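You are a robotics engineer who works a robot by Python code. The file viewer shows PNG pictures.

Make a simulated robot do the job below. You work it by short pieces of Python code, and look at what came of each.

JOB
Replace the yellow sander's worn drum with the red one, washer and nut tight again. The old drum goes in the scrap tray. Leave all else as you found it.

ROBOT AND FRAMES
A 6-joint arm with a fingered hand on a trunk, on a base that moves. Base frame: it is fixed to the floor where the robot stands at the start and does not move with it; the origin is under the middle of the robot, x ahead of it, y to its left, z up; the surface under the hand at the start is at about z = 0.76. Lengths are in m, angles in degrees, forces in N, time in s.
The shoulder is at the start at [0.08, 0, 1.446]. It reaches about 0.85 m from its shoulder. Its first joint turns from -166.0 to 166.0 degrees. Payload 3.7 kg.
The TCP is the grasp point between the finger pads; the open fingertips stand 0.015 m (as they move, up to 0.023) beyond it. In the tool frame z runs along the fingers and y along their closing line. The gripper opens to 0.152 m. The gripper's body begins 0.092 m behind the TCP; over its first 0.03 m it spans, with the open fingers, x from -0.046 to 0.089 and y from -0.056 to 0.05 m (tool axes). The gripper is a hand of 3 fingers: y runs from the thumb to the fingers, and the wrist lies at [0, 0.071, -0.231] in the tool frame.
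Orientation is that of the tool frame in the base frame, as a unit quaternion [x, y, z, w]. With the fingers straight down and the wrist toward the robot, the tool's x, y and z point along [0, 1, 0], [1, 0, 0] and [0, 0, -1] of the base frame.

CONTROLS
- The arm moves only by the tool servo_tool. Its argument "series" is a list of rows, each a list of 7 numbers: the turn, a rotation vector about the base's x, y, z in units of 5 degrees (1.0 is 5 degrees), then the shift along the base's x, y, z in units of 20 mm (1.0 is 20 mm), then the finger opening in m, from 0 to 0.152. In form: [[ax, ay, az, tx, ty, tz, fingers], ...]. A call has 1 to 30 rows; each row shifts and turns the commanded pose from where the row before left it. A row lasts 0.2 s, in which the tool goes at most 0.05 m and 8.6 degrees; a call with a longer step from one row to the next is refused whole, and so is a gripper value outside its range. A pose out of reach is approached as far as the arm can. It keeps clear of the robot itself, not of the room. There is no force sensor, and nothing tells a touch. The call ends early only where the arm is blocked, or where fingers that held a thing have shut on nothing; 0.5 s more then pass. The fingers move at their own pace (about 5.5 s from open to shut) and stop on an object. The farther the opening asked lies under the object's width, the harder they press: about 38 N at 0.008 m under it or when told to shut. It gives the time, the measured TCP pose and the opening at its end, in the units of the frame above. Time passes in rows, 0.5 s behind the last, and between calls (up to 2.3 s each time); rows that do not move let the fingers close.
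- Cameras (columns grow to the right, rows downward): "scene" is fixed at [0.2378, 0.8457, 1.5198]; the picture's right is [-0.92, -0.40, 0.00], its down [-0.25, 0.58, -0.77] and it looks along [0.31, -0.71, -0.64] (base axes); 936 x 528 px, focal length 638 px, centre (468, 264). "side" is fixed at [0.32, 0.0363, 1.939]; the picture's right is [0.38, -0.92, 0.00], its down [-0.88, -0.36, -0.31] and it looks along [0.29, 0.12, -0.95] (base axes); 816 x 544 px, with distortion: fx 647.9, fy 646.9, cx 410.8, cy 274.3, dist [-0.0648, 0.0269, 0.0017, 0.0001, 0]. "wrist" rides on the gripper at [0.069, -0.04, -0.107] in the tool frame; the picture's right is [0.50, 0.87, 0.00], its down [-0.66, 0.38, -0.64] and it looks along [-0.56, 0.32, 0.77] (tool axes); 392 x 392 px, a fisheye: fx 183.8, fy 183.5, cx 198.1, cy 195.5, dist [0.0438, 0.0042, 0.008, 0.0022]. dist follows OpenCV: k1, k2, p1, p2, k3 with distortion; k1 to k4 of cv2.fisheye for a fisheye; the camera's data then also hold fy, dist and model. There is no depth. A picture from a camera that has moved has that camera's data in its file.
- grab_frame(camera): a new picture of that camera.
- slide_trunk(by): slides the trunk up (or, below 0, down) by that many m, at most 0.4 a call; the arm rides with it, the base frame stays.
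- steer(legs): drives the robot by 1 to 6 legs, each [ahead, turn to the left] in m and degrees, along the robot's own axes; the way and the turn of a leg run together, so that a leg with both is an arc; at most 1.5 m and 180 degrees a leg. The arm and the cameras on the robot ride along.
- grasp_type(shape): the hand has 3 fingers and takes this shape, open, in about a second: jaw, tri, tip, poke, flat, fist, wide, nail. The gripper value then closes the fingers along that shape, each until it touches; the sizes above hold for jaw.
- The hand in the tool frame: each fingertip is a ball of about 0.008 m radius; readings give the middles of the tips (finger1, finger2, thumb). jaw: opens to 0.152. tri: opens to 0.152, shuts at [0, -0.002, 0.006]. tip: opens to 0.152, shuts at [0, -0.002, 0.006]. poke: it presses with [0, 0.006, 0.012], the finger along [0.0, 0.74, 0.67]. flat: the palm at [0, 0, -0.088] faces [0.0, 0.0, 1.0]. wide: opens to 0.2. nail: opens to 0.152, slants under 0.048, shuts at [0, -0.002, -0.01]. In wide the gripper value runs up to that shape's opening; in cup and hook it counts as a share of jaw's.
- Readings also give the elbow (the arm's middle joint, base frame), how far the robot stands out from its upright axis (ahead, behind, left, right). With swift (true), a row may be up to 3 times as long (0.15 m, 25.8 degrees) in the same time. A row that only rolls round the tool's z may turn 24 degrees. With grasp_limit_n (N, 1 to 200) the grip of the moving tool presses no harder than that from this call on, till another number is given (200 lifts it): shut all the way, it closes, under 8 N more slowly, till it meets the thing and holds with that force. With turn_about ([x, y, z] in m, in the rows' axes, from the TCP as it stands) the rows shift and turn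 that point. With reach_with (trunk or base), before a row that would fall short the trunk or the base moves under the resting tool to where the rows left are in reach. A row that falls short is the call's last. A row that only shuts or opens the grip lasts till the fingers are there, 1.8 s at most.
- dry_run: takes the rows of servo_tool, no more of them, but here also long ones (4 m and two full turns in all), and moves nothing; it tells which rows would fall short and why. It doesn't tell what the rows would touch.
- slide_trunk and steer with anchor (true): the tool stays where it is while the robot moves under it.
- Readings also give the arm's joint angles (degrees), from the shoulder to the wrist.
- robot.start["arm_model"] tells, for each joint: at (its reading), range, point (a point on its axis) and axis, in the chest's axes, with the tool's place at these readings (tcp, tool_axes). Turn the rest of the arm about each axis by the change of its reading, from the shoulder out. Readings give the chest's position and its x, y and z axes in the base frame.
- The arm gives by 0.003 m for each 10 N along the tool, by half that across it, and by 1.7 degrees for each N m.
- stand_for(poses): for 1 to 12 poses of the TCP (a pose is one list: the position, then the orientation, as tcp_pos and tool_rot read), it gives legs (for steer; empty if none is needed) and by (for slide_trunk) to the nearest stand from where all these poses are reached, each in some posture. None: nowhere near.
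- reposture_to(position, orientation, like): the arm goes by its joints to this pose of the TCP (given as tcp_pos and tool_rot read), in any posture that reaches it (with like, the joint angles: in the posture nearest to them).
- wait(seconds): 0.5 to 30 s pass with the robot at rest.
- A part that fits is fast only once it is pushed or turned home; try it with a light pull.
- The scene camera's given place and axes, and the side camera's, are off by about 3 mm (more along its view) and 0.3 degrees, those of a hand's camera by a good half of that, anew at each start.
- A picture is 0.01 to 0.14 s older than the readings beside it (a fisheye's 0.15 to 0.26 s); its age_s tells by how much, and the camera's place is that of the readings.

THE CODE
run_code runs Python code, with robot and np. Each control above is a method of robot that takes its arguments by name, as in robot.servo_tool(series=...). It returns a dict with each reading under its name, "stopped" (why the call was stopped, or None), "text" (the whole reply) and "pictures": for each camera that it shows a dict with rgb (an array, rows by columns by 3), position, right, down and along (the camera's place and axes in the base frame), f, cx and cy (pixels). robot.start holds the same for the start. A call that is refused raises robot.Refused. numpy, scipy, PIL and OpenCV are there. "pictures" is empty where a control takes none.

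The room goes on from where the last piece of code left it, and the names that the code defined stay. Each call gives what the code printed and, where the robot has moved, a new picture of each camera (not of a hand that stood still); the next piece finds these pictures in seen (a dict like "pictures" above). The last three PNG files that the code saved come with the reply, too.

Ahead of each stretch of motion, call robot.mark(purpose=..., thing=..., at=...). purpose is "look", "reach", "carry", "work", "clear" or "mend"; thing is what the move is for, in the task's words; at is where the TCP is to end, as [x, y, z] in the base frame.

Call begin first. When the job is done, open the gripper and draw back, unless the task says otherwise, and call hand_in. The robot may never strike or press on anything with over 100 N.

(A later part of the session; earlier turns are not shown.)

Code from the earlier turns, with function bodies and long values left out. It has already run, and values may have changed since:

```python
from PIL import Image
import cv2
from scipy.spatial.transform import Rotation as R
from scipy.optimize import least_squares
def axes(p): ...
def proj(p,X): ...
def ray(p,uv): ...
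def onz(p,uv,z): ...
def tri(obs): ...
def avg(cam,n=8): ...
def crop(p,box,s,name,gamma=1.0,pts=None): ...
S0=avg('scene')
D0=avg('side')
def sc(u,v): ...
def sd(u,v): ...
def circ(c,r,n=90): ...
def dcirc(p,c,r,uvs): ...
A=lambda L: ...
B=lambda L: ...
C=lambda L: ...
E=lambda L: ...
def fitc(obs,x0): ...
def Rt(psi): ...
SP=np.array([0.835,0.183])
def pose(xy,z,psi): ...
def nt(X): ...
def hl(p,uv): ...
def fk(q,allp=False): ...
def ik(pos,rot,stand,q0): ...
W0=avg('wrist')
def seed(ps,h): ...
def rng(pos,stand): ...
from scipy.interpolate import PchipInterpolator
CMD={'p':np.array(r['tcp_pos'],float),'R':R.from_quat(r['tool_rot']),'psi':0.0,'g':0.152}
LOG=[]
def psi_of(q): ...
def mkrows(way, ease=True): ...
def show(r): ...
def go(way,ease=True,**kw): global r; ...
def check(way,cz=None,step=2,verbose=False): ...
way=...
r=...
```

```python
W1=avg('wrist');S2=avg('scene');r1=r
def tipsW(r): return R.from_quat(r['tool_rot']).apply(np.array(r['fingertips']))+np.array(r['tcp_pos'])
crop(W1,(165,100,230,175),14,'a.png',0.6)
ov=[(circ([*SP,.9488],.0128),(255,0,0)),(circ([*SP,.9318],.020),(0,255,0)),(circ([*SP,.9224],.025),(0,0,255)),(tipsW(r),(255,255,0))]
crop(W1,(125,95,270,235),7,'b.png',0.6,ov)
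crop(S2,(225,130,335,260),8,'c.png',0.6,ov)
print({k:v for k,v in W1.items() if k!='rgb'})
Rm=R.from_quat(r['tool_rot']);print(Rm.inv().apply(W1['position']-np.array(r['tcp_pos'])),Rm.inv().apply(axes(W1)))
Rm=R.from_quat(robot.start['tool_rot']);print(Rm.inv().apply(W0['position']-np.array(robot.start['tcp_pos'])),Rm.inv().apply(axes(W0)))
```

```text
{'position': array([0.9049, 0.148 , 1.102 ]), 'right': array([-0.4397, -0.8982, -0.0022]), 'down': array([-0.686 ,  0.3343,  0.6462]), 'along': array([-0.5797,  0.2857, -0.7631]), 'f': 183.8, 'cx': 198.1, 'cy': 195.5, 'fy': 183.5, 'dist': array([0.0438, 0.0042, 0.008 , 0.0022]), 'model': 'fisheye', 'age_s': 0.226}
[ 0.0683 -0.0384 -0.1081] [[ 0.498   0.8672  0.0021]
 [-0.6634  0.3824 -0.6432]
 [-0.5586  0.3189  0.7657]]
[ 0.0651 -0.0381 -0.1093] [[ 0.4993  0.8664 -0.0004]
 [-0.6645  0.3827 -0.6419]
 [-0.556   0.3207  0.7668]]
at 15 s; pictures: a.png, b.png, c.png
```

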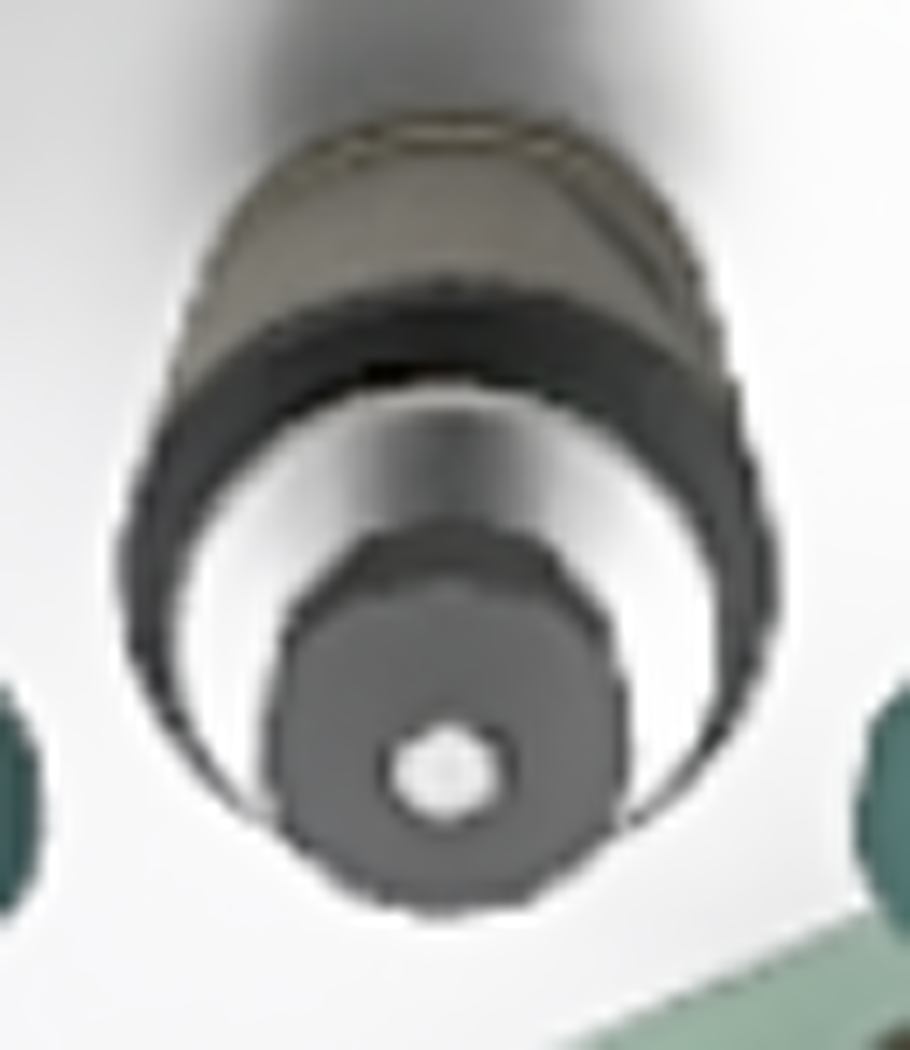

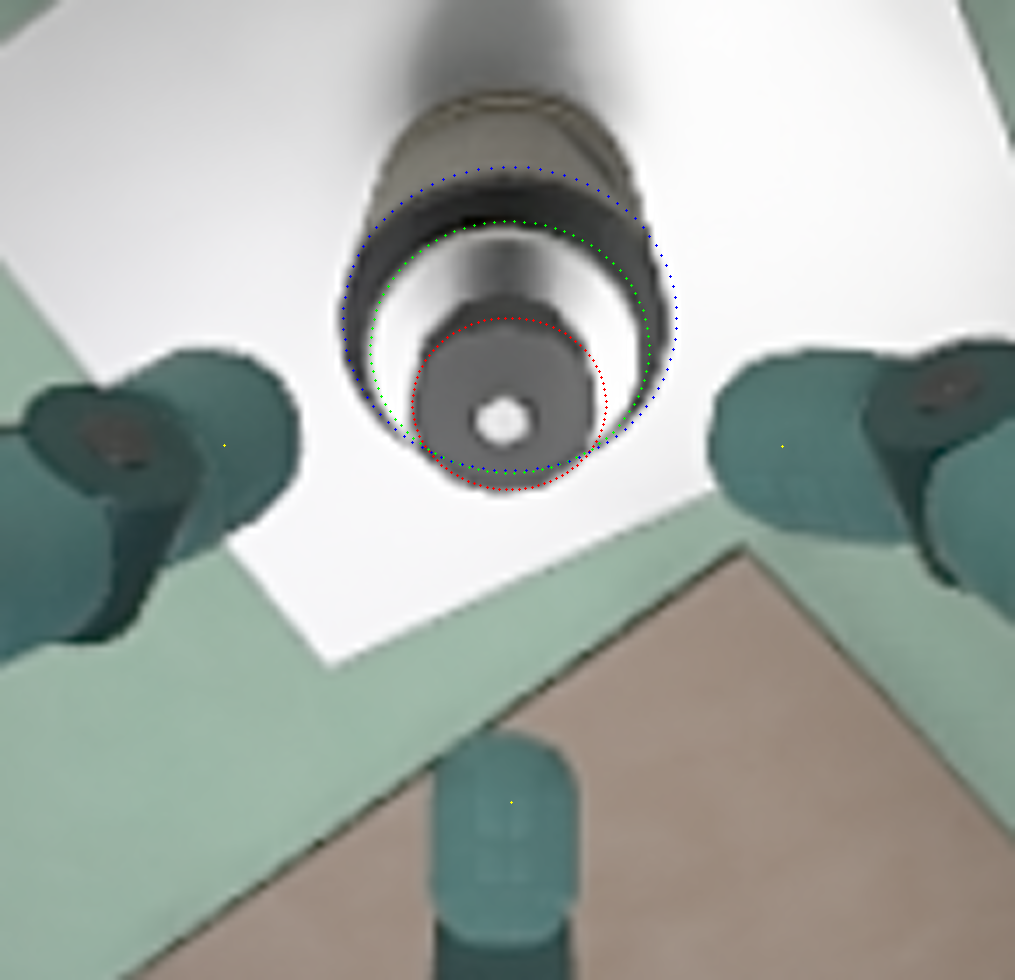

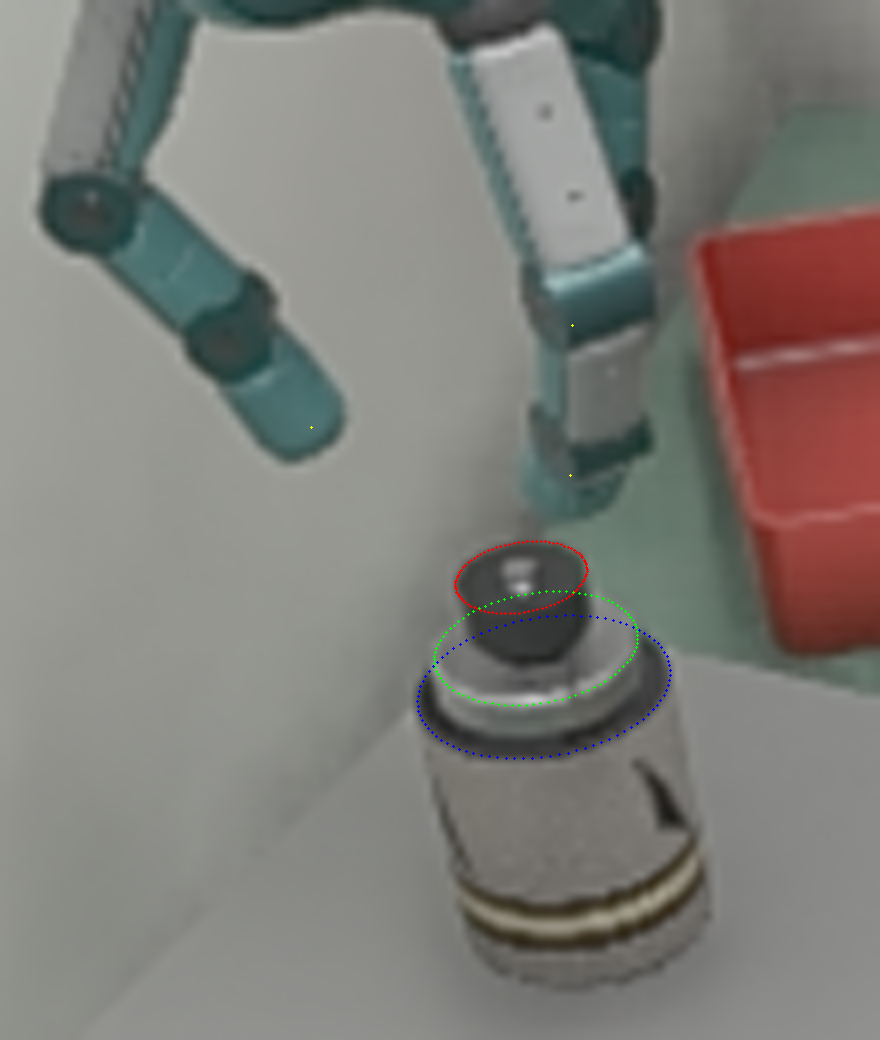

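```python
c4=onz(D0,sd(942,290),0.8584);print(c4)
CN=np.array([[0.9088,0.2822,.8584],[0.7508,0.2722,.8584],[0.763,0.0836,.8584],c4])
crop(W1,(100,25,290,200),6,'a.png',1.0,[(CN,(255,0,0))])
print((proj(W1,CN)-[100,25])*6)
```

```text
[0.9207 0.0941 0.8584]
[[  60.4783  523.7587]
 [ 435.976   987.0892]
 [1077.4543  693.2059]
 [ 807.878    52.1821]]
at 15 s; pictures: a.png
```

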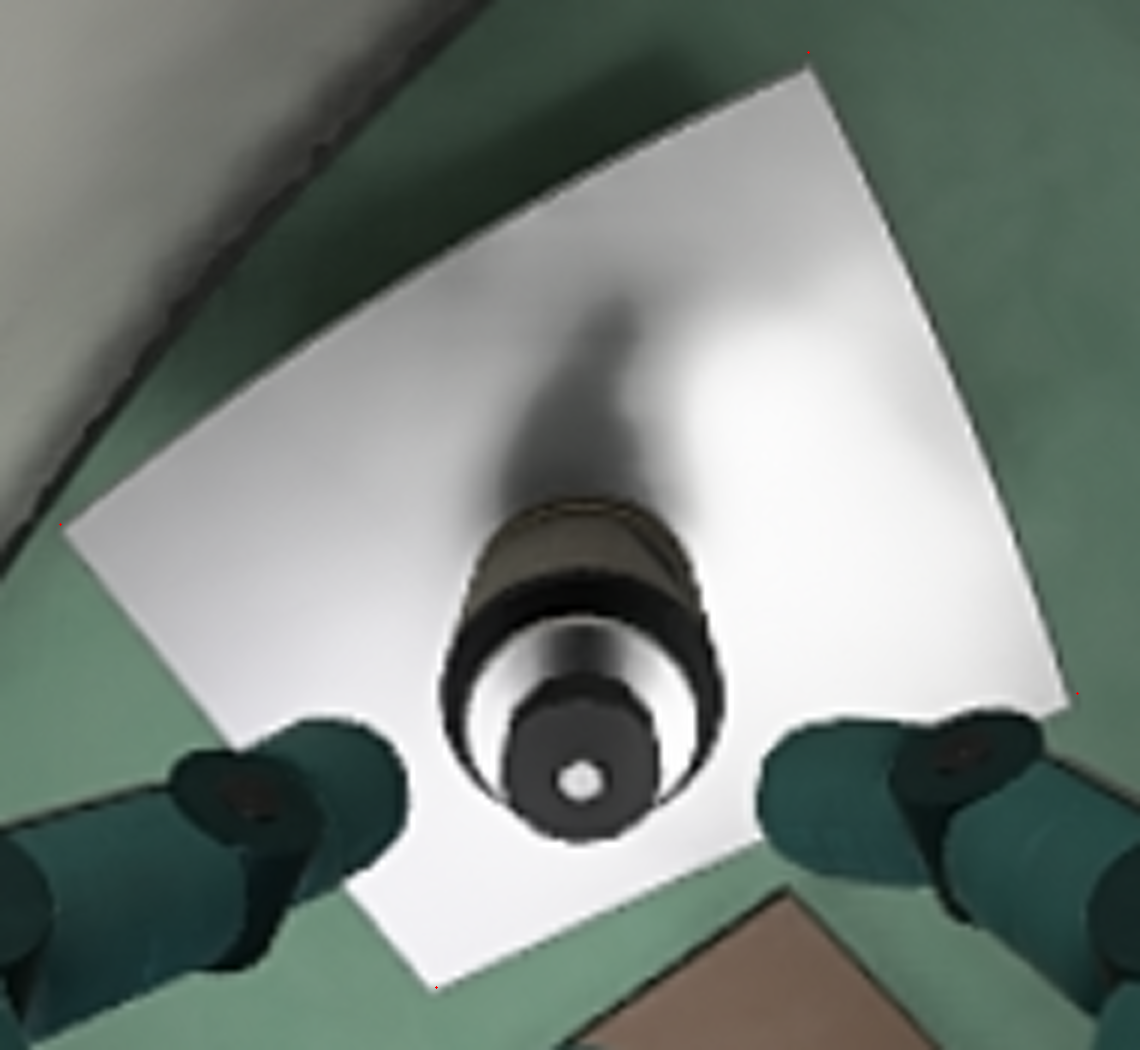

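```python
robot.mark(purpose='reach',thing='nut',at=[0.835,0.183,0.948])
go([(6,0.8347,0.1832,0.948,-146,0.036)])
W2=avg('wrist',6);S2=avg('scene',6)
crop(W2,(150,130,245,235),10,'a.png',0.6)
crop(S2,(245,160,335,260),10,'b.png',0.6)
```

```text
t 16.9 tcp [0.8332 0.1826 0.9483] err [-1.5 -0.6  0.3] psi -145.9 (cmd -146.0) tilt [-0.2   0.11] open 0.037 stopped None
   tips [[0.0226, 0.0136, 0.0056], [-0.0221, 0.0131, 0.0064], [0.0006, -0.0265, 0.0057]] q [-18.5, 29.2, 0.0, 84.4, 10.4, -75.1, 165.4] chest [0.2672, 0.0002, 1.3856]
at 17 s; pictures: scene, wrist, side, a.png, b.png
```

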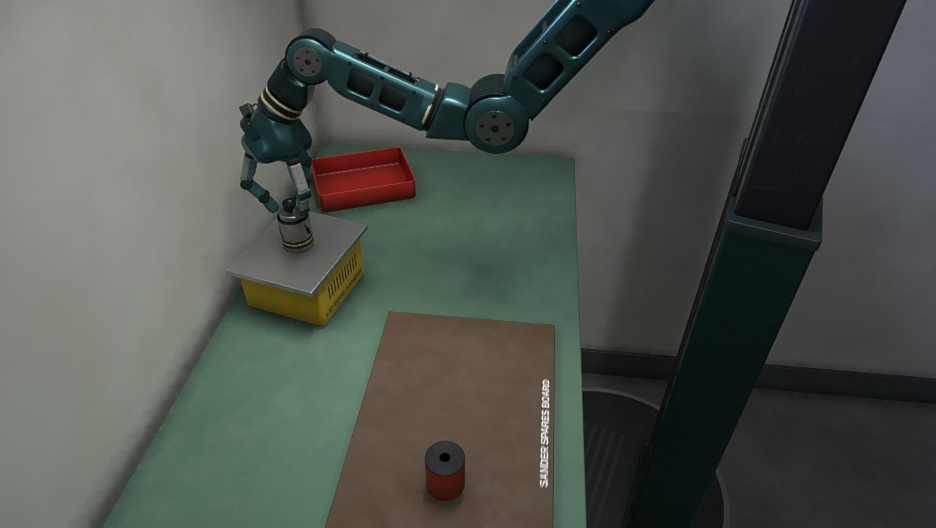

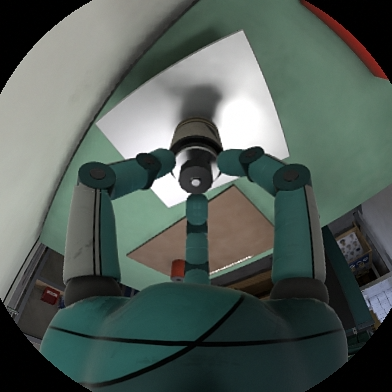

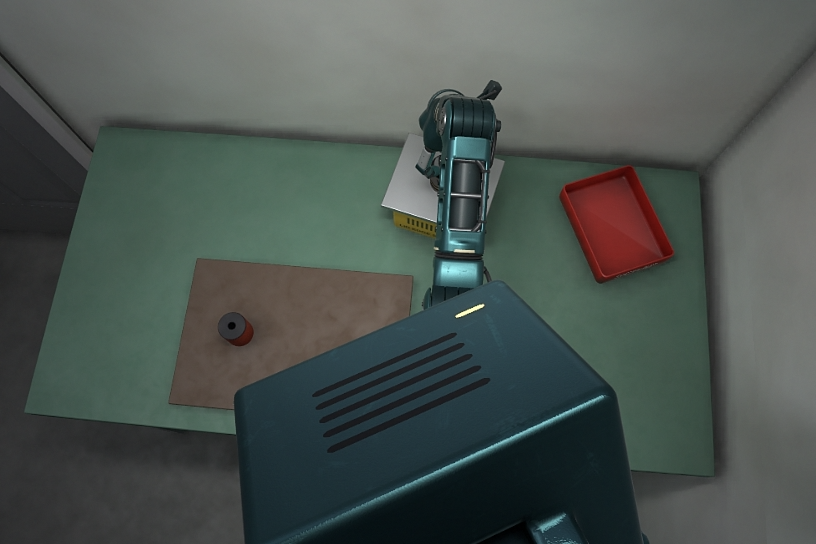

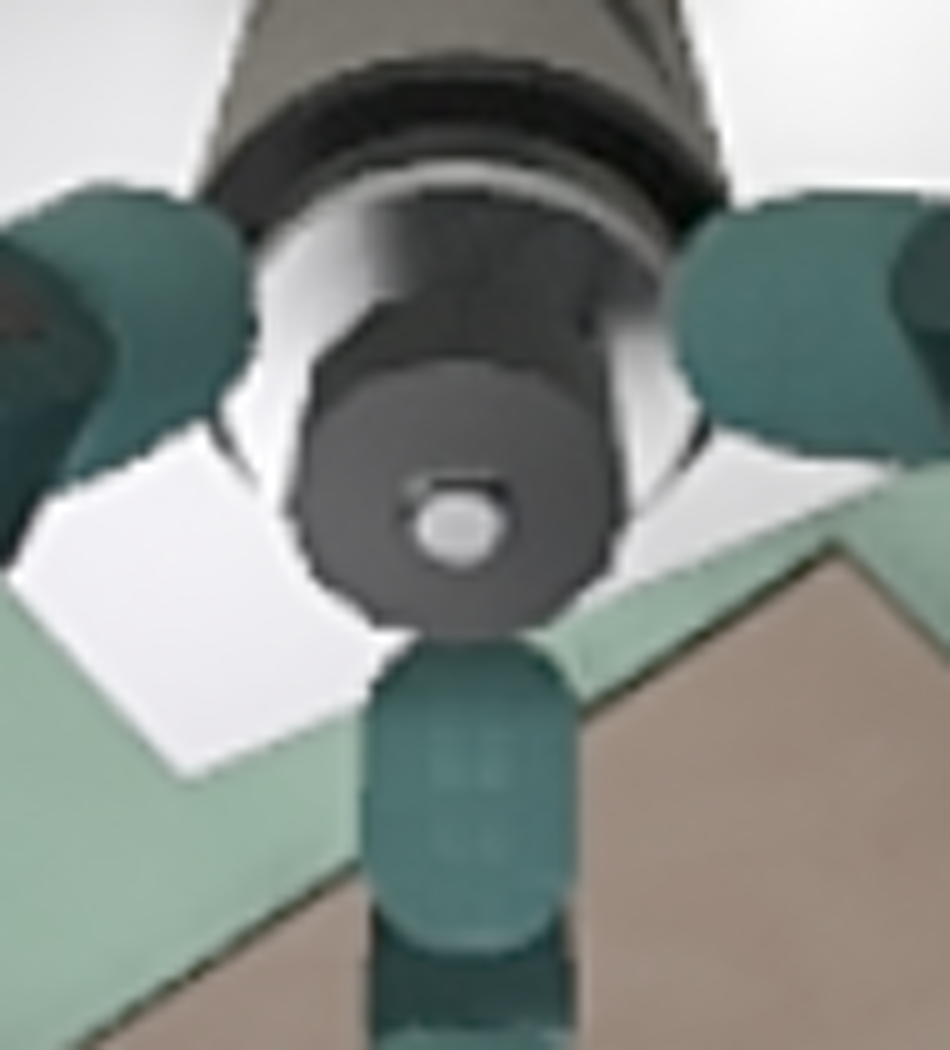

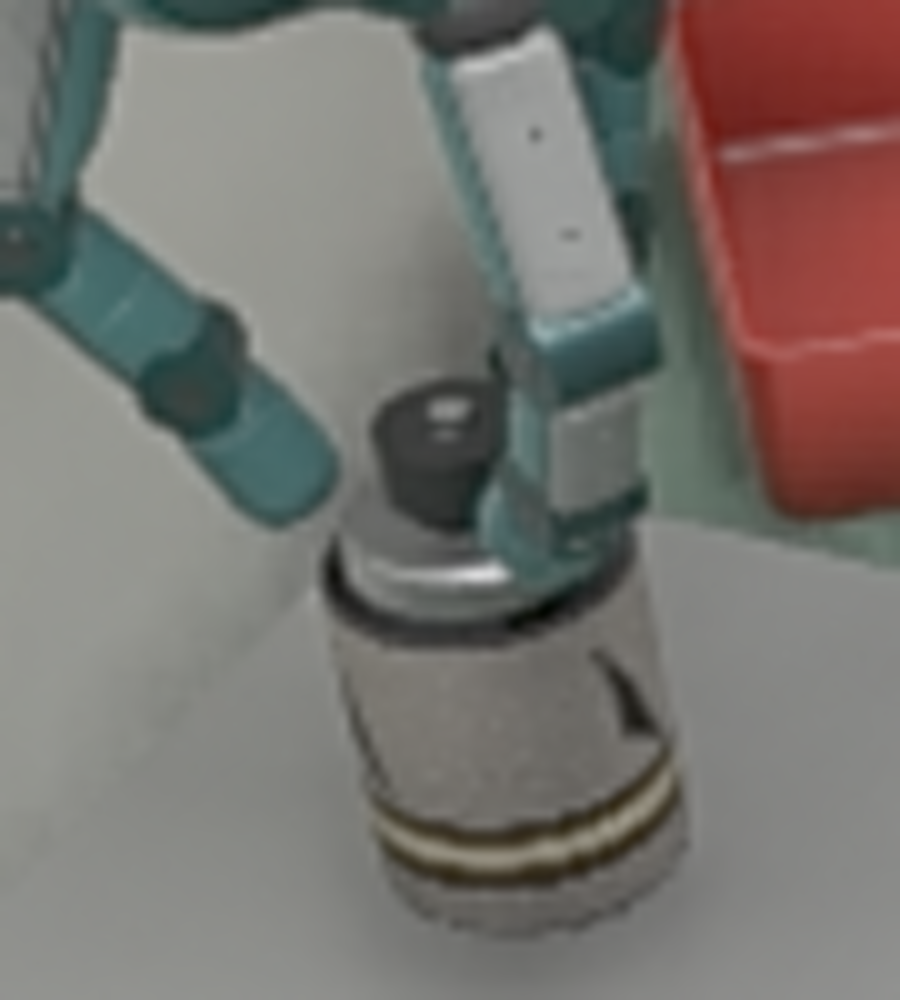

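```python
WT={k:v for k,v in W1.items() if k!='rgb'}
WT.update(position=np.array([0.0685,-0.0393,-0.1075]),right=np.array([0.4987,0.8668,0.0008]),down=np.array([-0.664,0.3825,-0.6425]),along=np.array([-0.5573,0.3198,0.7662]))
def wt(p,dz=0):
    q=dict(WT);q['rgb']=p['rgb'];q['position']=WT['position']-[0,0,dz];return q
print('tip',tri([(wt(W1,0.047),(196.8,155.1)),(wt(W2),(195.8,182.4))]))
F=lambda L:[(165+u/14,100+v/14) for u,v in L]
G=lambda L:[(150+u/10,130+v/10) for u,v in L]
print('nut top',fitc([(wt(W1,.047),F([(265,740),(290,830),(360,893),(445,917),(540,885),(610,820),(632,740),(580,625),(445,580),(320,615)])),(wt(W2),G([(288,500),(315,575),(380,628),(550,622),(605,570),(629,505),(570,395),(460,358),(350,390)]))],[0,0,0.001,.0128]))
print('drum top',fitc([(wt(W1,.047),F([(117,570),(165,420),(300,315),(450,280),(600,315),(735,420),(782,580),(735,730),(165,730)])),(wt(W2),G([(215,175),(320,88),(465,53),(610,92),(710,175)]))],[0,0,0.026,.025]))
print(proj(WT,r['fingertips']), proj(WT,r1['fingertips']),proj(WT,[[0,0,0],[0,0,.05]]))
def ball(c,rad,cam):
    d=np.array(c)-cam['position'];d/=np.linalg.norm(d);a=np.cross(d,[0,0,1.]);a/=np.linalg.norm(a);b=np.cross(d,a);t=np.linspace(0,2*np.pi,60)
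    return np.array(c)+rad*(np.outer(np.cos(t),a)+np.outer(np.sin(t),b))
crop(wt(W2),(150,130,245,235),10,'a.png',0.6,[(ball(c,.008,WT),(255,0,0)) for c in r['fingertips']])
```

```text
tip (array([-0.0066,  0.002 ,  0.0109]), [array([-0.24, -0.01]), array([0.31, 0.01])])
nut top (array([-0.0045,  0.0008,  0.0097,  0.0134]), np.float64(0.8500854709861984))
drum top (array([-0.0065,  0.0021,  0.0422,  0.0272]), np.float64(0.4609538117707683))
[[230.3551 164.8338]
 [198.5019 203.8241]
 [166.2828 163.6138]] [[237.4235 160.0584]
 [198.482  210.6759]
 [157.5244 159.7738]] [[198.0961 183.7165]
 [198.1398 152.6391]]
at 17 s; pictures: a.png
```

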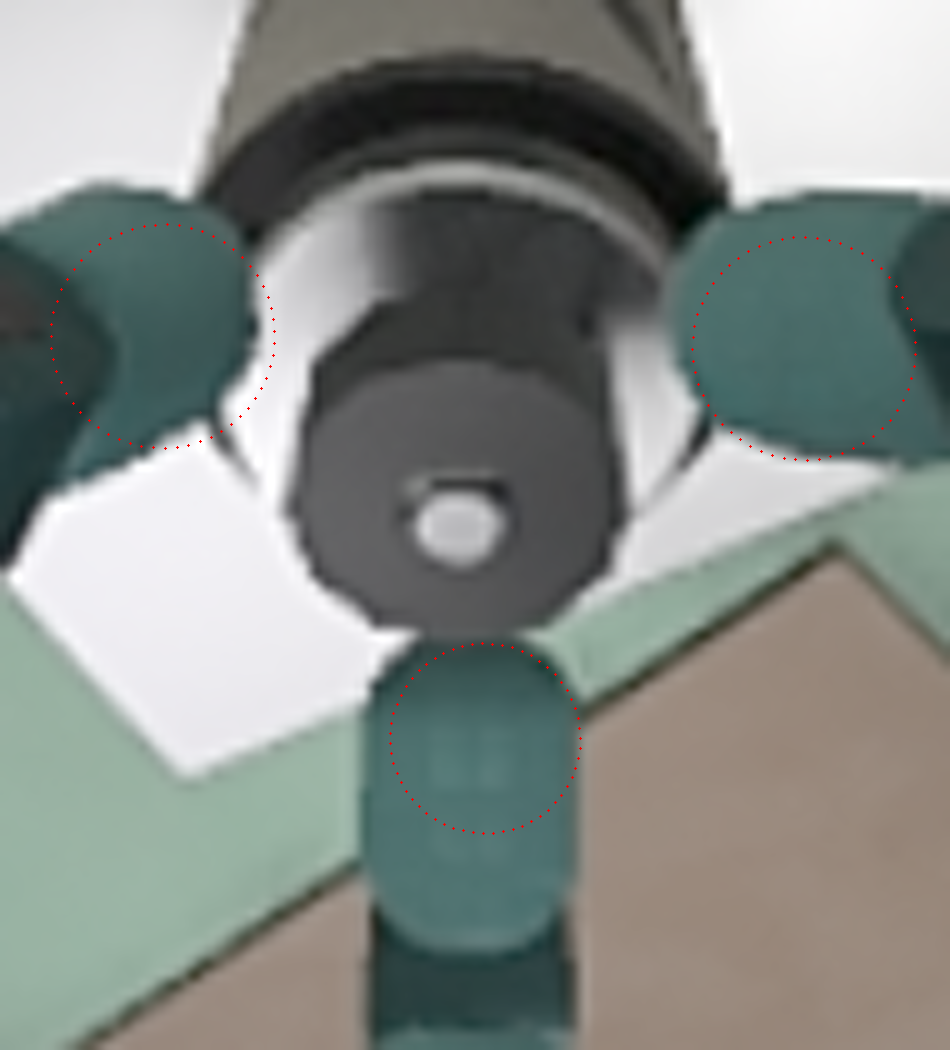

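```python
from scipy.ndimage import map_coordinates
def edgepts(p,a,b,fr,w=3.0):
    g=np.asarray(p['rgb'],float)[:,:,0];out=[]
    for s in fr:
        X=a+(b-a)*s;u=proj(p,X)[0];t=proj(p,X+(b-a)*.01)[0]-u;n=np.array([t[1],-t[0]])/np.linalg.norm(t)
        k=np.arange(-w,w+.01,.1);pts=u+np.outer(k,n)
        v=map_coordinates(g,[pts[:,1]-.5,pts[:,0]-.5],order=3);d=np.abs(np.gradient(v));i=d.argmax()
        if 2<i<len(k)-3 and d[i]>1.0: out.append(pts[i])
    return out
def pnp_table(p,CN):
    p=dict(p);obs=[]
    for i in range(4):
        a,b=CN[i],CN[(i+1)%4]
        for uv in edgepts(p,a,b,np.linspace(.05,.95,25),4): obs.append((a,b,ray(p,uv)))
    def f(x):
        o=[]
        for a,b,d in obs:
            n=np.cross(a-x,b-x);o.append(n@d/np.linalg.norm(n)*184)
        return o
    s=least_squares(f,p['position'],loss='soft_l1',f_scale=.3,x_scale=.001);return s.x,np.median(np.abs(s.fun)),len(obs)
for p in (W1,W2): print(p['position'],pnp_table(p,CN))
print([np.linalg.norm(CN[i]-CN[(i+1)%4]) for i in range(4)],CN.mean(0))
crop(W2,(85,20,300,215),5,'a.png',0.8,[(CN,(255,0,0))]+ov[:3])
crop(S2,(245,160,335,260),10,'b.png',0.6,[(ball(c,.008,S2),(255,0,0)) for c in tipsW(r)])
```

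```text
[0.9049 0.148  1.102 ] (array([0.9066, 0.1464, 1.103 ]), np.float64(0.2747309503609544), 84)
[0.9051 0.1477 1.0545] (array([0.9065, 0.1464, 1.0587]), np.float64(0.35183309187236933), 82)
[np.float64(0.15831613941730643), np.float64(0.18899417980456434), np.float64(0.1580691294478314), np.float64(0.1885043409670647)] [0.8358 0.183  0.8584]
at 17 s; pictures: a.png, b.png
```

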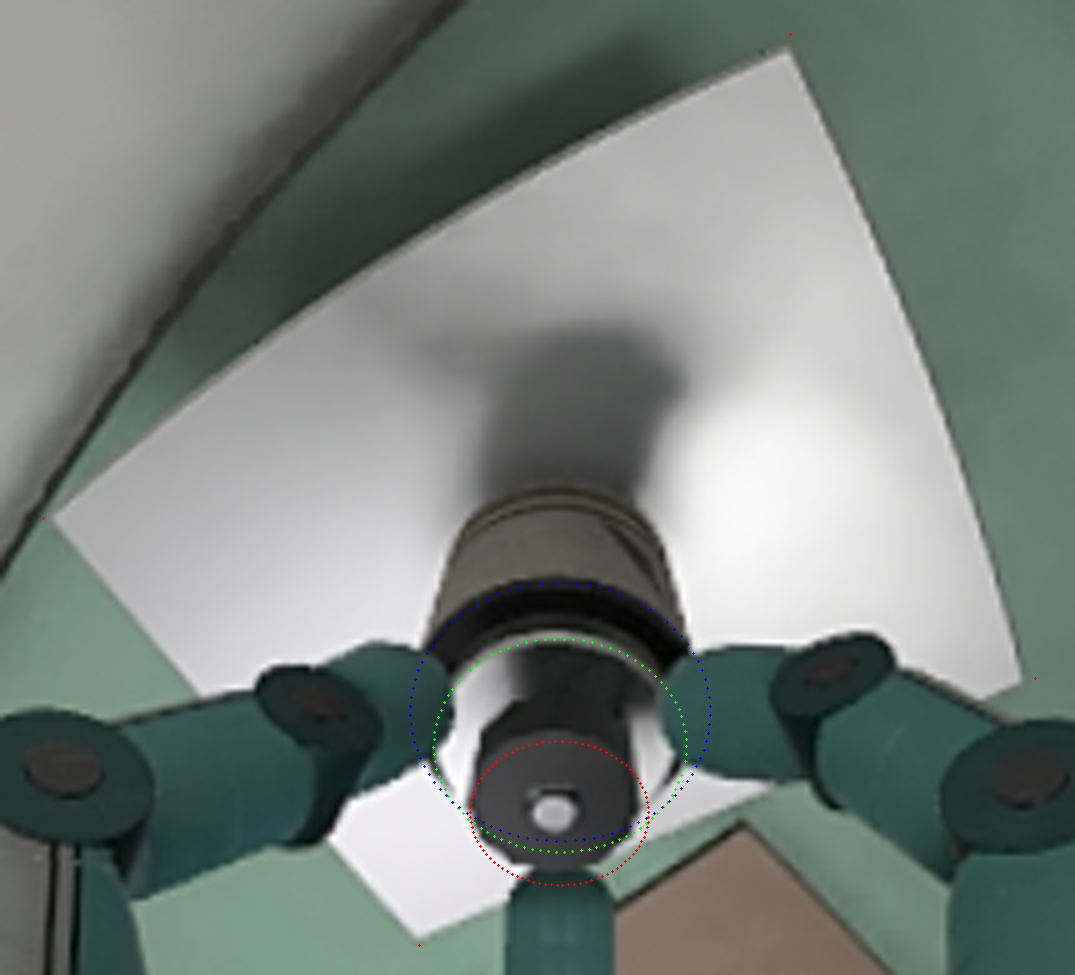

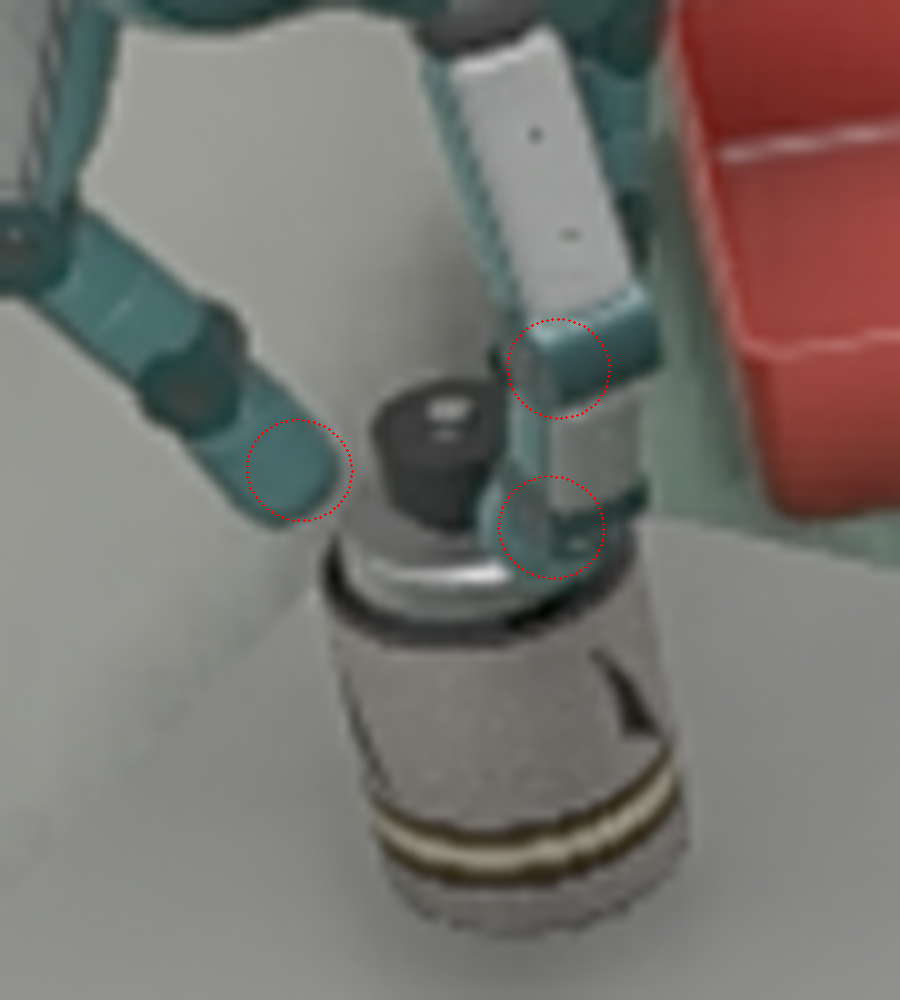

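```python
AX=np.array([0.8337,0.1843])
robot.mark(purpose='reach',thing='nut',at=[*AX,0.947])
go([(2,*AX,0.947,-146,0.022),(5,*AX,0.947,-146,0.015)])
def radii(r):
    T=np.array(r['fingertips']);U=np.array([[.866,.5],[-.866,.5],[0,-1.]]);d=(T[:,:2]*U).sum(1)
    c=(U*d[:,None]).sum(0)*2/3
    return (d*1000).round(1),(R.from_quat(r['tool_rot']).apply([*c,0])[:2]*1000).round(1)
print(radii(r))
def look(n=4,wb=(150,130,245,235),sb=(245,160,335,260),name='a.png',s=7):
    global W,S
    W=avg('wrist',n);S=avg('scene',n)
    a=crop(W,wb,s,name,0.6);b=crop(S,sb,s,name,0.6);h=max(len(a),len(b))
    Image.fromarray(np.hstack([np.pad(x,((0,h-len(x)),(0,0),(0,0))) for x in (a,b)])).save(name)
look();W3=W;S3=S
```

```text
t 18.5 tcp [0.8316 0.1842 0.9448] err [-2.1 -0.1 -2.2] psi -145.9 (cmd -146.0) tilt [-0.2   0.11] open 0.031 stopped None
   tips [[0.0156, 0.0099, 0.0029], [-0.0158, 0.0094, 0.0031], [0.0002, -0.0168, 0.0031]] q [-18.7, 29.1, 0.0, 84.3, 10.3, -74.8, 165.4] chest [0.267, 0.0001, 1.3856]
(array([18.5, 18.4, 16.8]), array([-0.9, -0.6]))
at 19 s; pictures: scene, wrist, side, a.png
```

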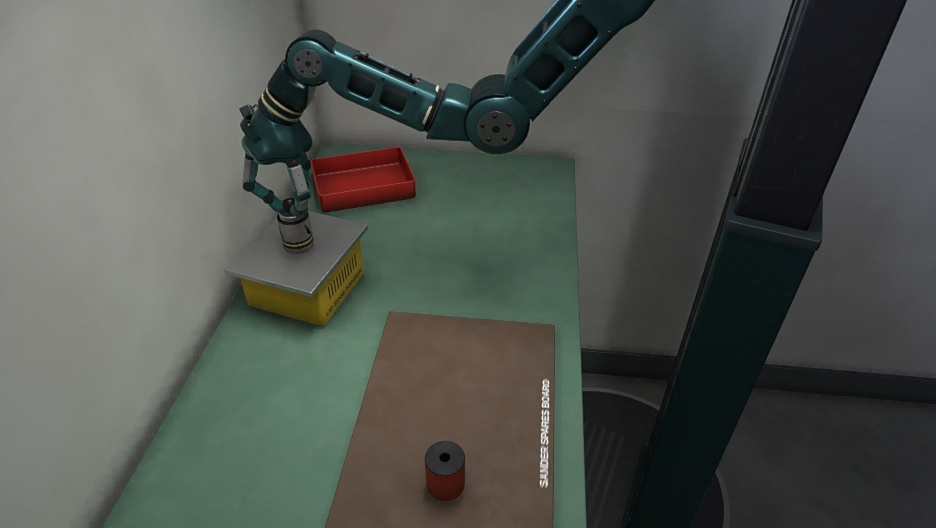

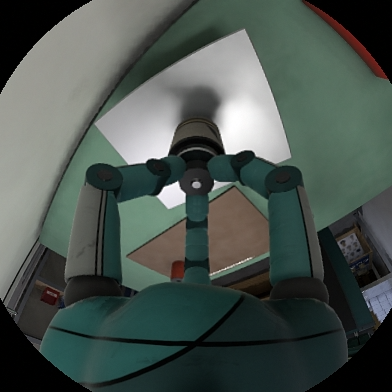

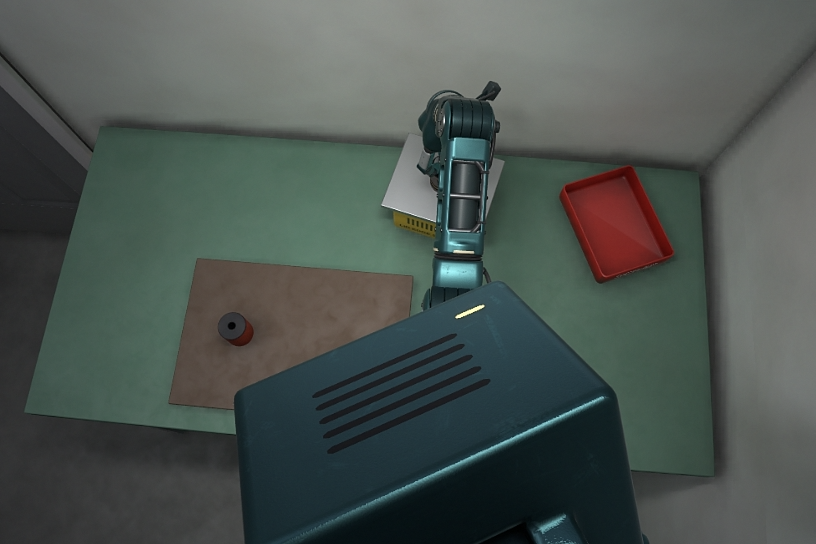

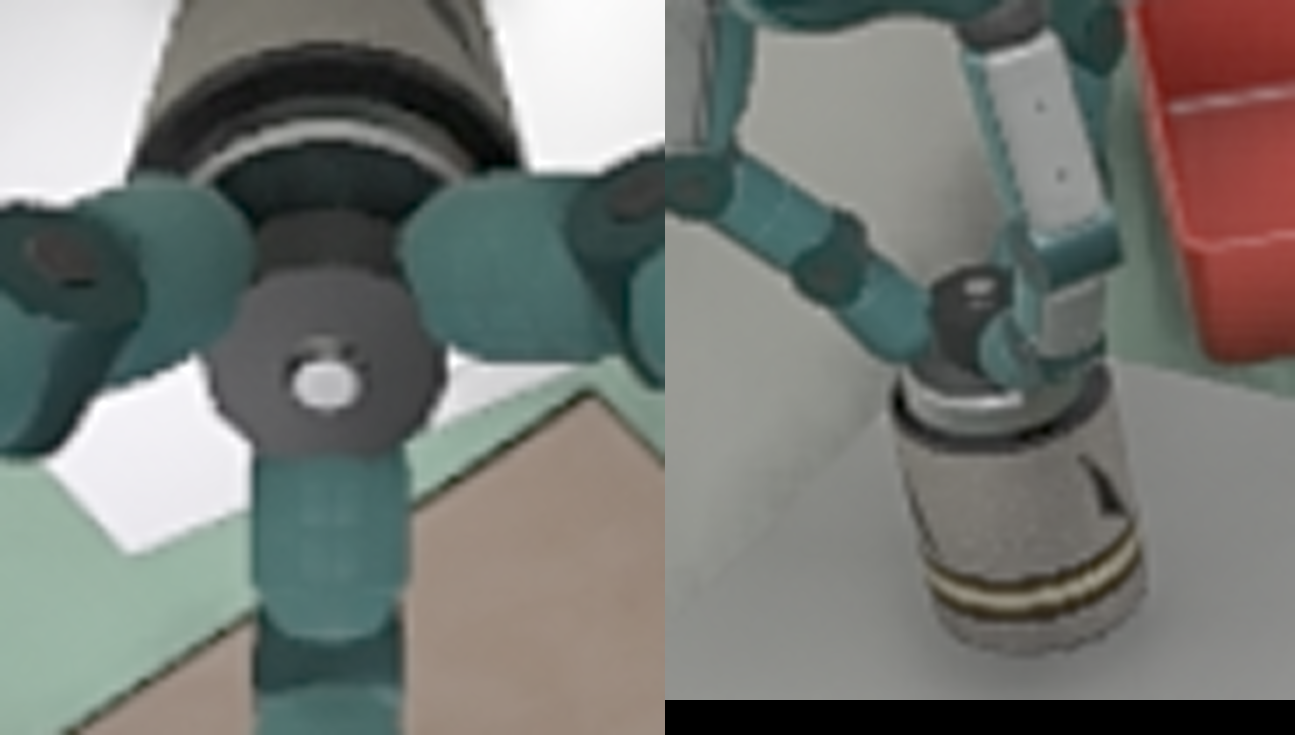

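```python
def sander_shift(S):
    out=[]
    for box in [(222,258,262,312),(300,280,345,330),(345,215,375,285)]:
        g=lambda p:np.float32(p['rgb'][box[1]:box[3],box[0]:box[2]].mean(2))
        try:
            c,M=cv2.findTransformECC(g(S0),g(S),np.eye(2,3,dtype=np.float32),cv2.MOTION_TRANSLATION);out.append(M[:,2].round(2).tolist())
        except Exception as e: out.append(None)
    return np.array(out).round(2).tolist() if None not in out else out
robot.mark(purpose='work',thing='nut',at=[*AX,0.947])
go([(4,*AX,0.947,-130,0.015)],ease=False)
print(radii(r));look();print(sander_shift(S))
```

```text
t 19.7 tcp [0.8317 0.1841 0.9449] err [-2.  -0.2 -2.1] psi -129.8 (cmd -130.0) tilt [-0.15 -0.07] open 0.031 stopped None
   tips [[0.0156, 0.0099, 0.0029], [-0.0158, 0.0094, 0.0031], [0.0002, -0.0168, 0.0031]] q [-16.6, 30.5, 0.0, 81.9, 21.2, -78.3, 148.4] chest [0.267, -0.0001, 1.3856]
(array([18.5, 18.4, 16.8]), array([-0.7, -0.9]))
[[-2.28, -0.17], [-0.14, 0.1], [0.53, -0.67]]
at 20 s; pictures: scene, wrist, side, a.png
```

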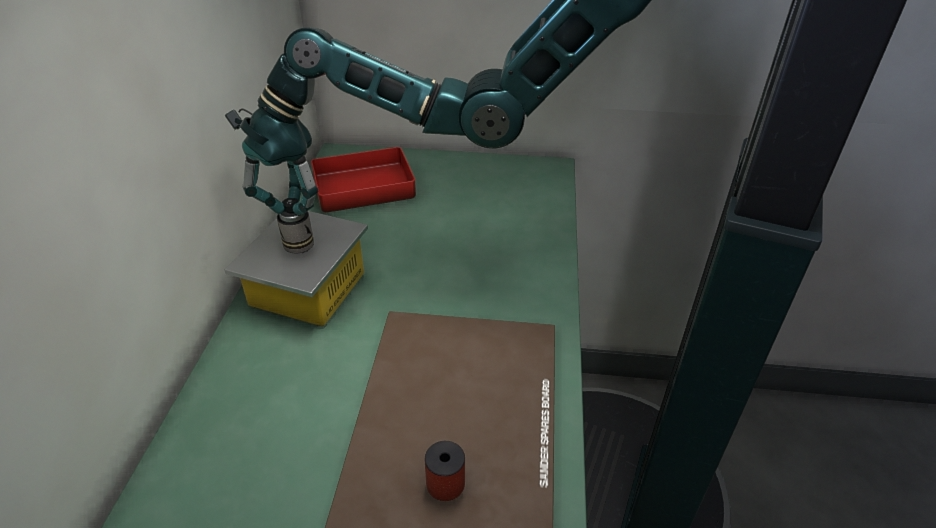

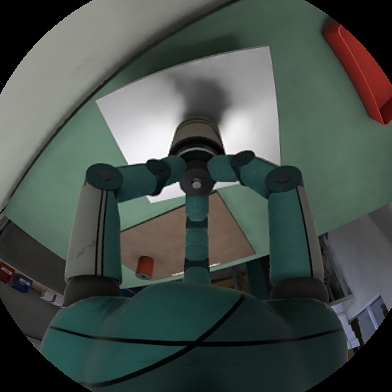

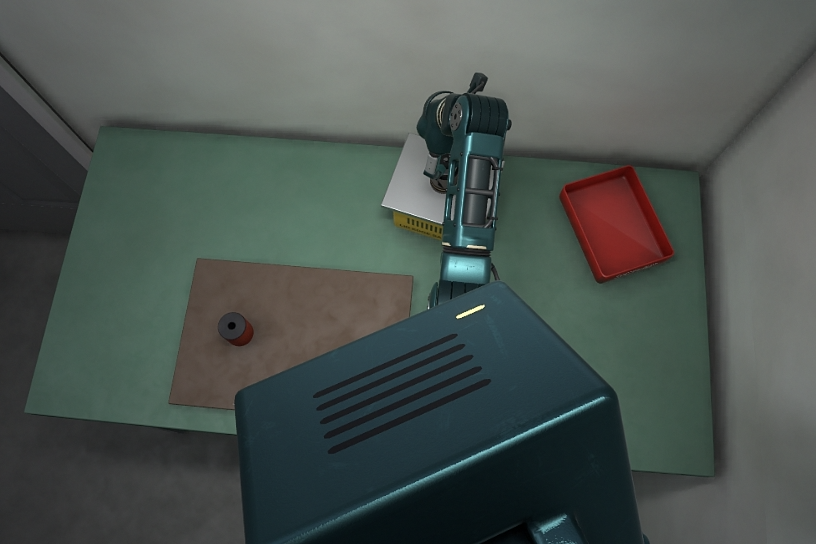

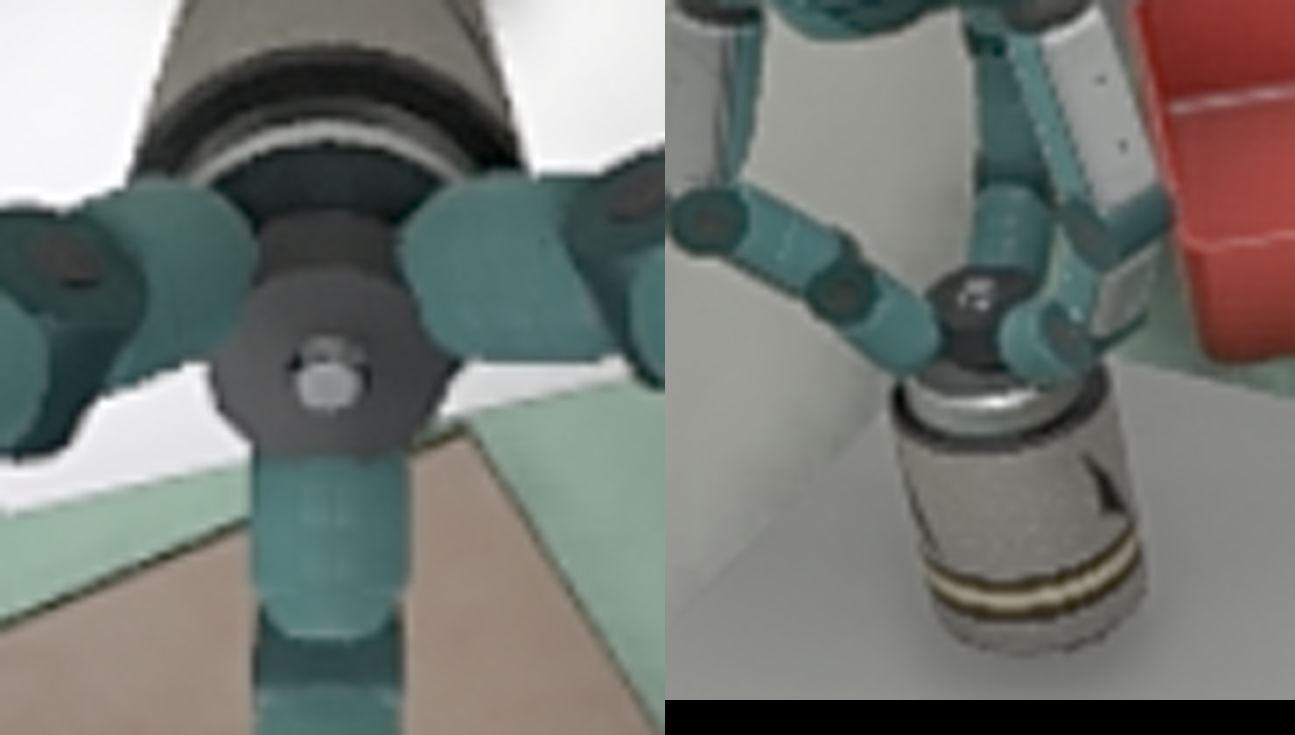

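```python
def sander_shift(S):
    out=[]
    for box in [(236,275,275,316),(300,280,345,330),(340,240,372,290)]:
        def g(p):
            a=np.float32(p['rgb'][box[1]:box[3],box[0]:box[2]]);return np.clip((a[:,:,0]-a[:,:,2])/(a.sum(2)+10),0,1)
        c,M=cv2.findTransformECC(g(S0),g(S),np.eye(2,3,dtype=np.float32),cv2.MOTION_TRANSLATION);out.append(M[:,2])
    return np.array(out,float).round(2).tolist()
sh=sander_shift(S);print(sh)
way=[(11,*AX,0.948,-40,0.015)]
for ps in (-50,-44,-40,-36): print(ps,ik([*AX,.948],Rt(ps),(0.269,0,0,1.3856),[-14,50,0,45,35,-110,70]))
if np.abs(sh).max()<0.5:
    go(way,ease=False);print(radii(r));look();print(sander_shift(S))
```

```text
[[-0.19, -0.04], [-0.05, -0.01], [-0.05, -0.28]]
-50 (array([ -13.785 ,   49.4779,    0.    ,   45.5641,   38.0007, -110.5014,
         72.5639]), np.float64(2.1245247693378562e-14))
-44 (array([ -14.1598,   51.6462,    0.    ,   41.0423,   36.0842, -112.0067,
         66.2366]), np.float64(1.4623910083267702e-10))
-40 (array([ -14.4429,   53.2073,    0.    ,   37.7463,   34.5409, -112.7388,
         61.8738]), np.float64(3.4005074896886977e-13))
-36 (array([ -14.7505,   54.9066,    0.    ,   34.1184,   32.7845, -113.1808,
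         57.3753]), np.float64(1.304196782480654e-11))
t 22.2 tcp [0.8341 0.1837 0.9467] err [ 0.4 -0.6 -1.3] psi -39.8 (cmd -40.0) tilt [0. 0.] open 0.031 stopped None
   tips [[0.0156, 0.0099, 0.0029], [-0.0148, 0.0078, 0.0033], [0.0002, -0.0168, 0.0031]] q [-14.4, 53.0, 0.0, 37.8, 34.5, -112.7, 61.6] chest [0.2687, -0.0009, 1.3857]
(array([18.5, 16.7, 16.8]), array([1. , 0.4]))
[[-0.29, -0.09], [-0.09, -0.04], [-0.03, -0.3]]
at 22 s; pictures: scene, wrist, side, a.png
```

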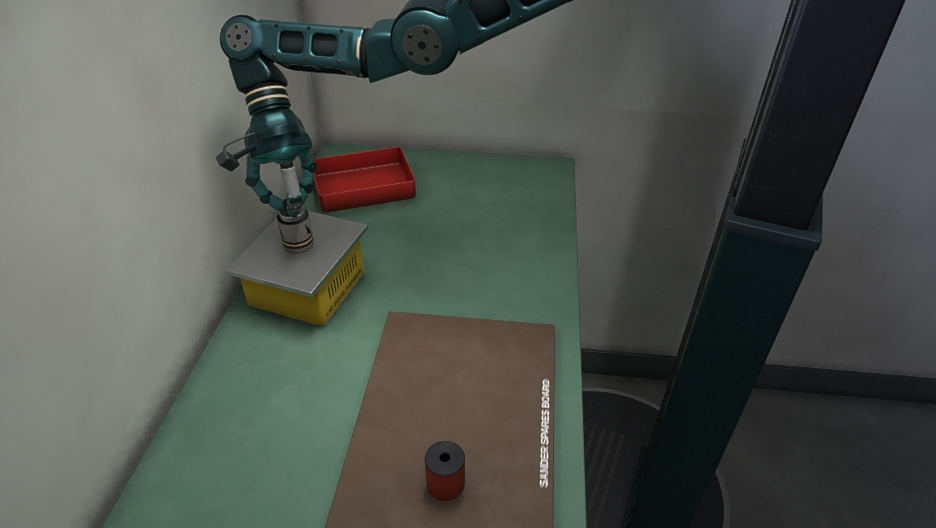

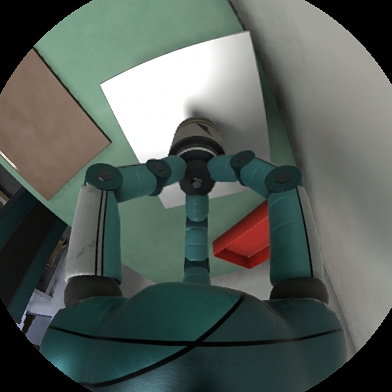

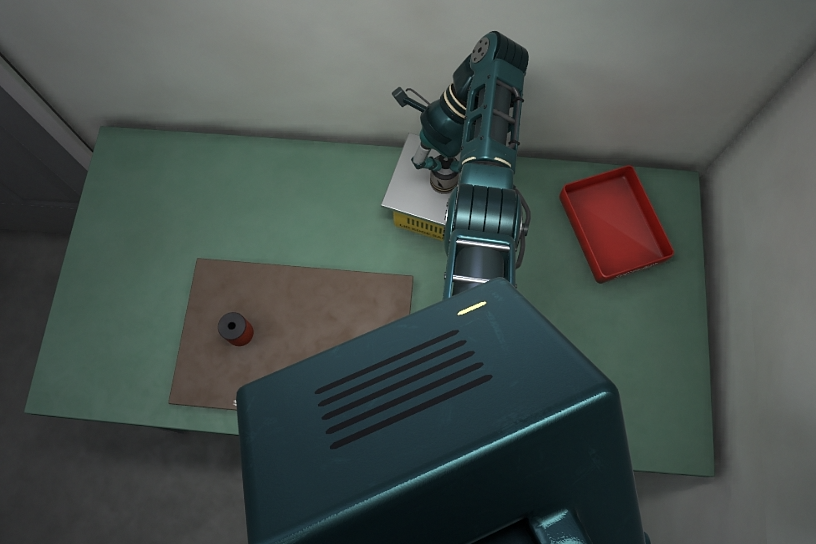

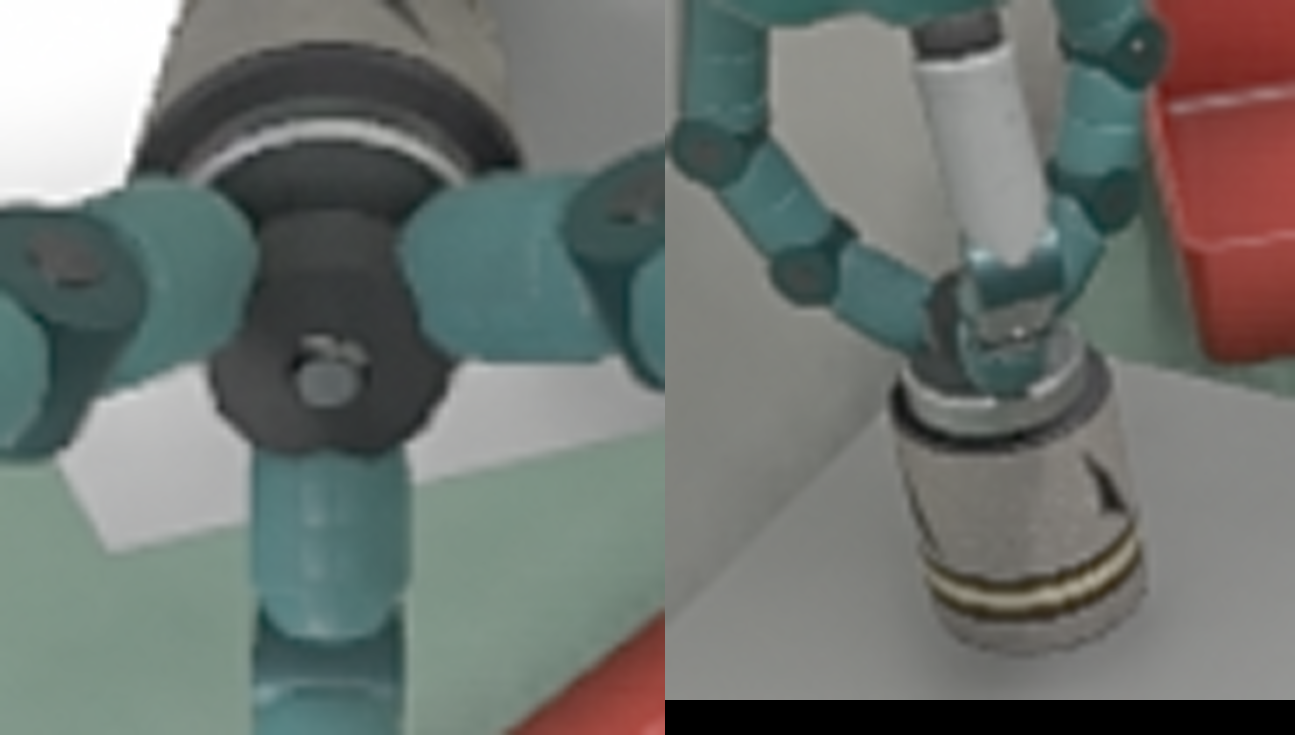

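```python
W4=W
def raw(rows,**kw):
    global r
    r=robot.servo_tool(series=[[float(v) for v in w] for w in rows],**kw);a=np.array(rows,float)
    CMD['p']=CMD['p']+a[:,3:6].sum(0)*.02;CMD['psi']+=a[:,2].sum()*5;CMD['g']=a[-1,6]
    show(r)
    if r['stopped']: print(r['text'])
    LOG.append((CMD['p'].copy(),CMD['psi'],{k:v for k,v in r.items() if k!='pictures'}))
    return r
def regrip_rows(psi,z,op=0.034,cl=0.015):
    d=psi-CMD['psi'];s=np.sign(d);dp=(np.array([*AX,z])-CMD['p'])/.02
    rows=[[0,0,0,0,0,0,op],[0,0,s*8/5,*(dp/2),op]]
    n=int(np.ceil((abs(d)-16)/16));rows+=[[0,0,(d-s*16)/n/5,0,0,0,op]]*n
    return rows+[[0,0,s*8/5,*(dp/2),op],[0,0,0,0,0,0,op],[0,0,0,0,0,0,cl]]
raw(regrip_rows(-146,0.947));print(radii(r));look();W5=W
def prof(p,u0=196,u1=198,v0=125,v1=200):
    return np.asarray(p['rgb'],float)[v0:v1,u0:u1].mean((1,2))
def side_by(ps,box=(170,128,225,205),s=7,name='b.png',gamma=.55):
    Image.fromarray(np.hstack([crop(p,box,s,name,gamma) for p in ps])).save(name)
side_by([W3,W4,W5])
```

```text
t 25.2 tcp [0.8339 0.184  0.947 ] err [ 0.2 -0.3  0. ] psi -145.9 (cmd -146.0) tilt [-0.1   0.05] open 0.0318 stopped None
   tips [[0.0156, 0.0099, 0.0029], [-0.015, 0.0091, 0.0027], [-0.0003, -0.0181, 0.0021]] q [-18.7, 29.0, 0.0, 84.6, 10.3, -74.9, 165.4] chest [0.2675, -0.0011, 1.3854]
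(array([18.5, 17.5, 18.1]), array([ 0.4, -0.4]))
at 25 s; pictures: scene, wrist, side, a.png, b.png
```

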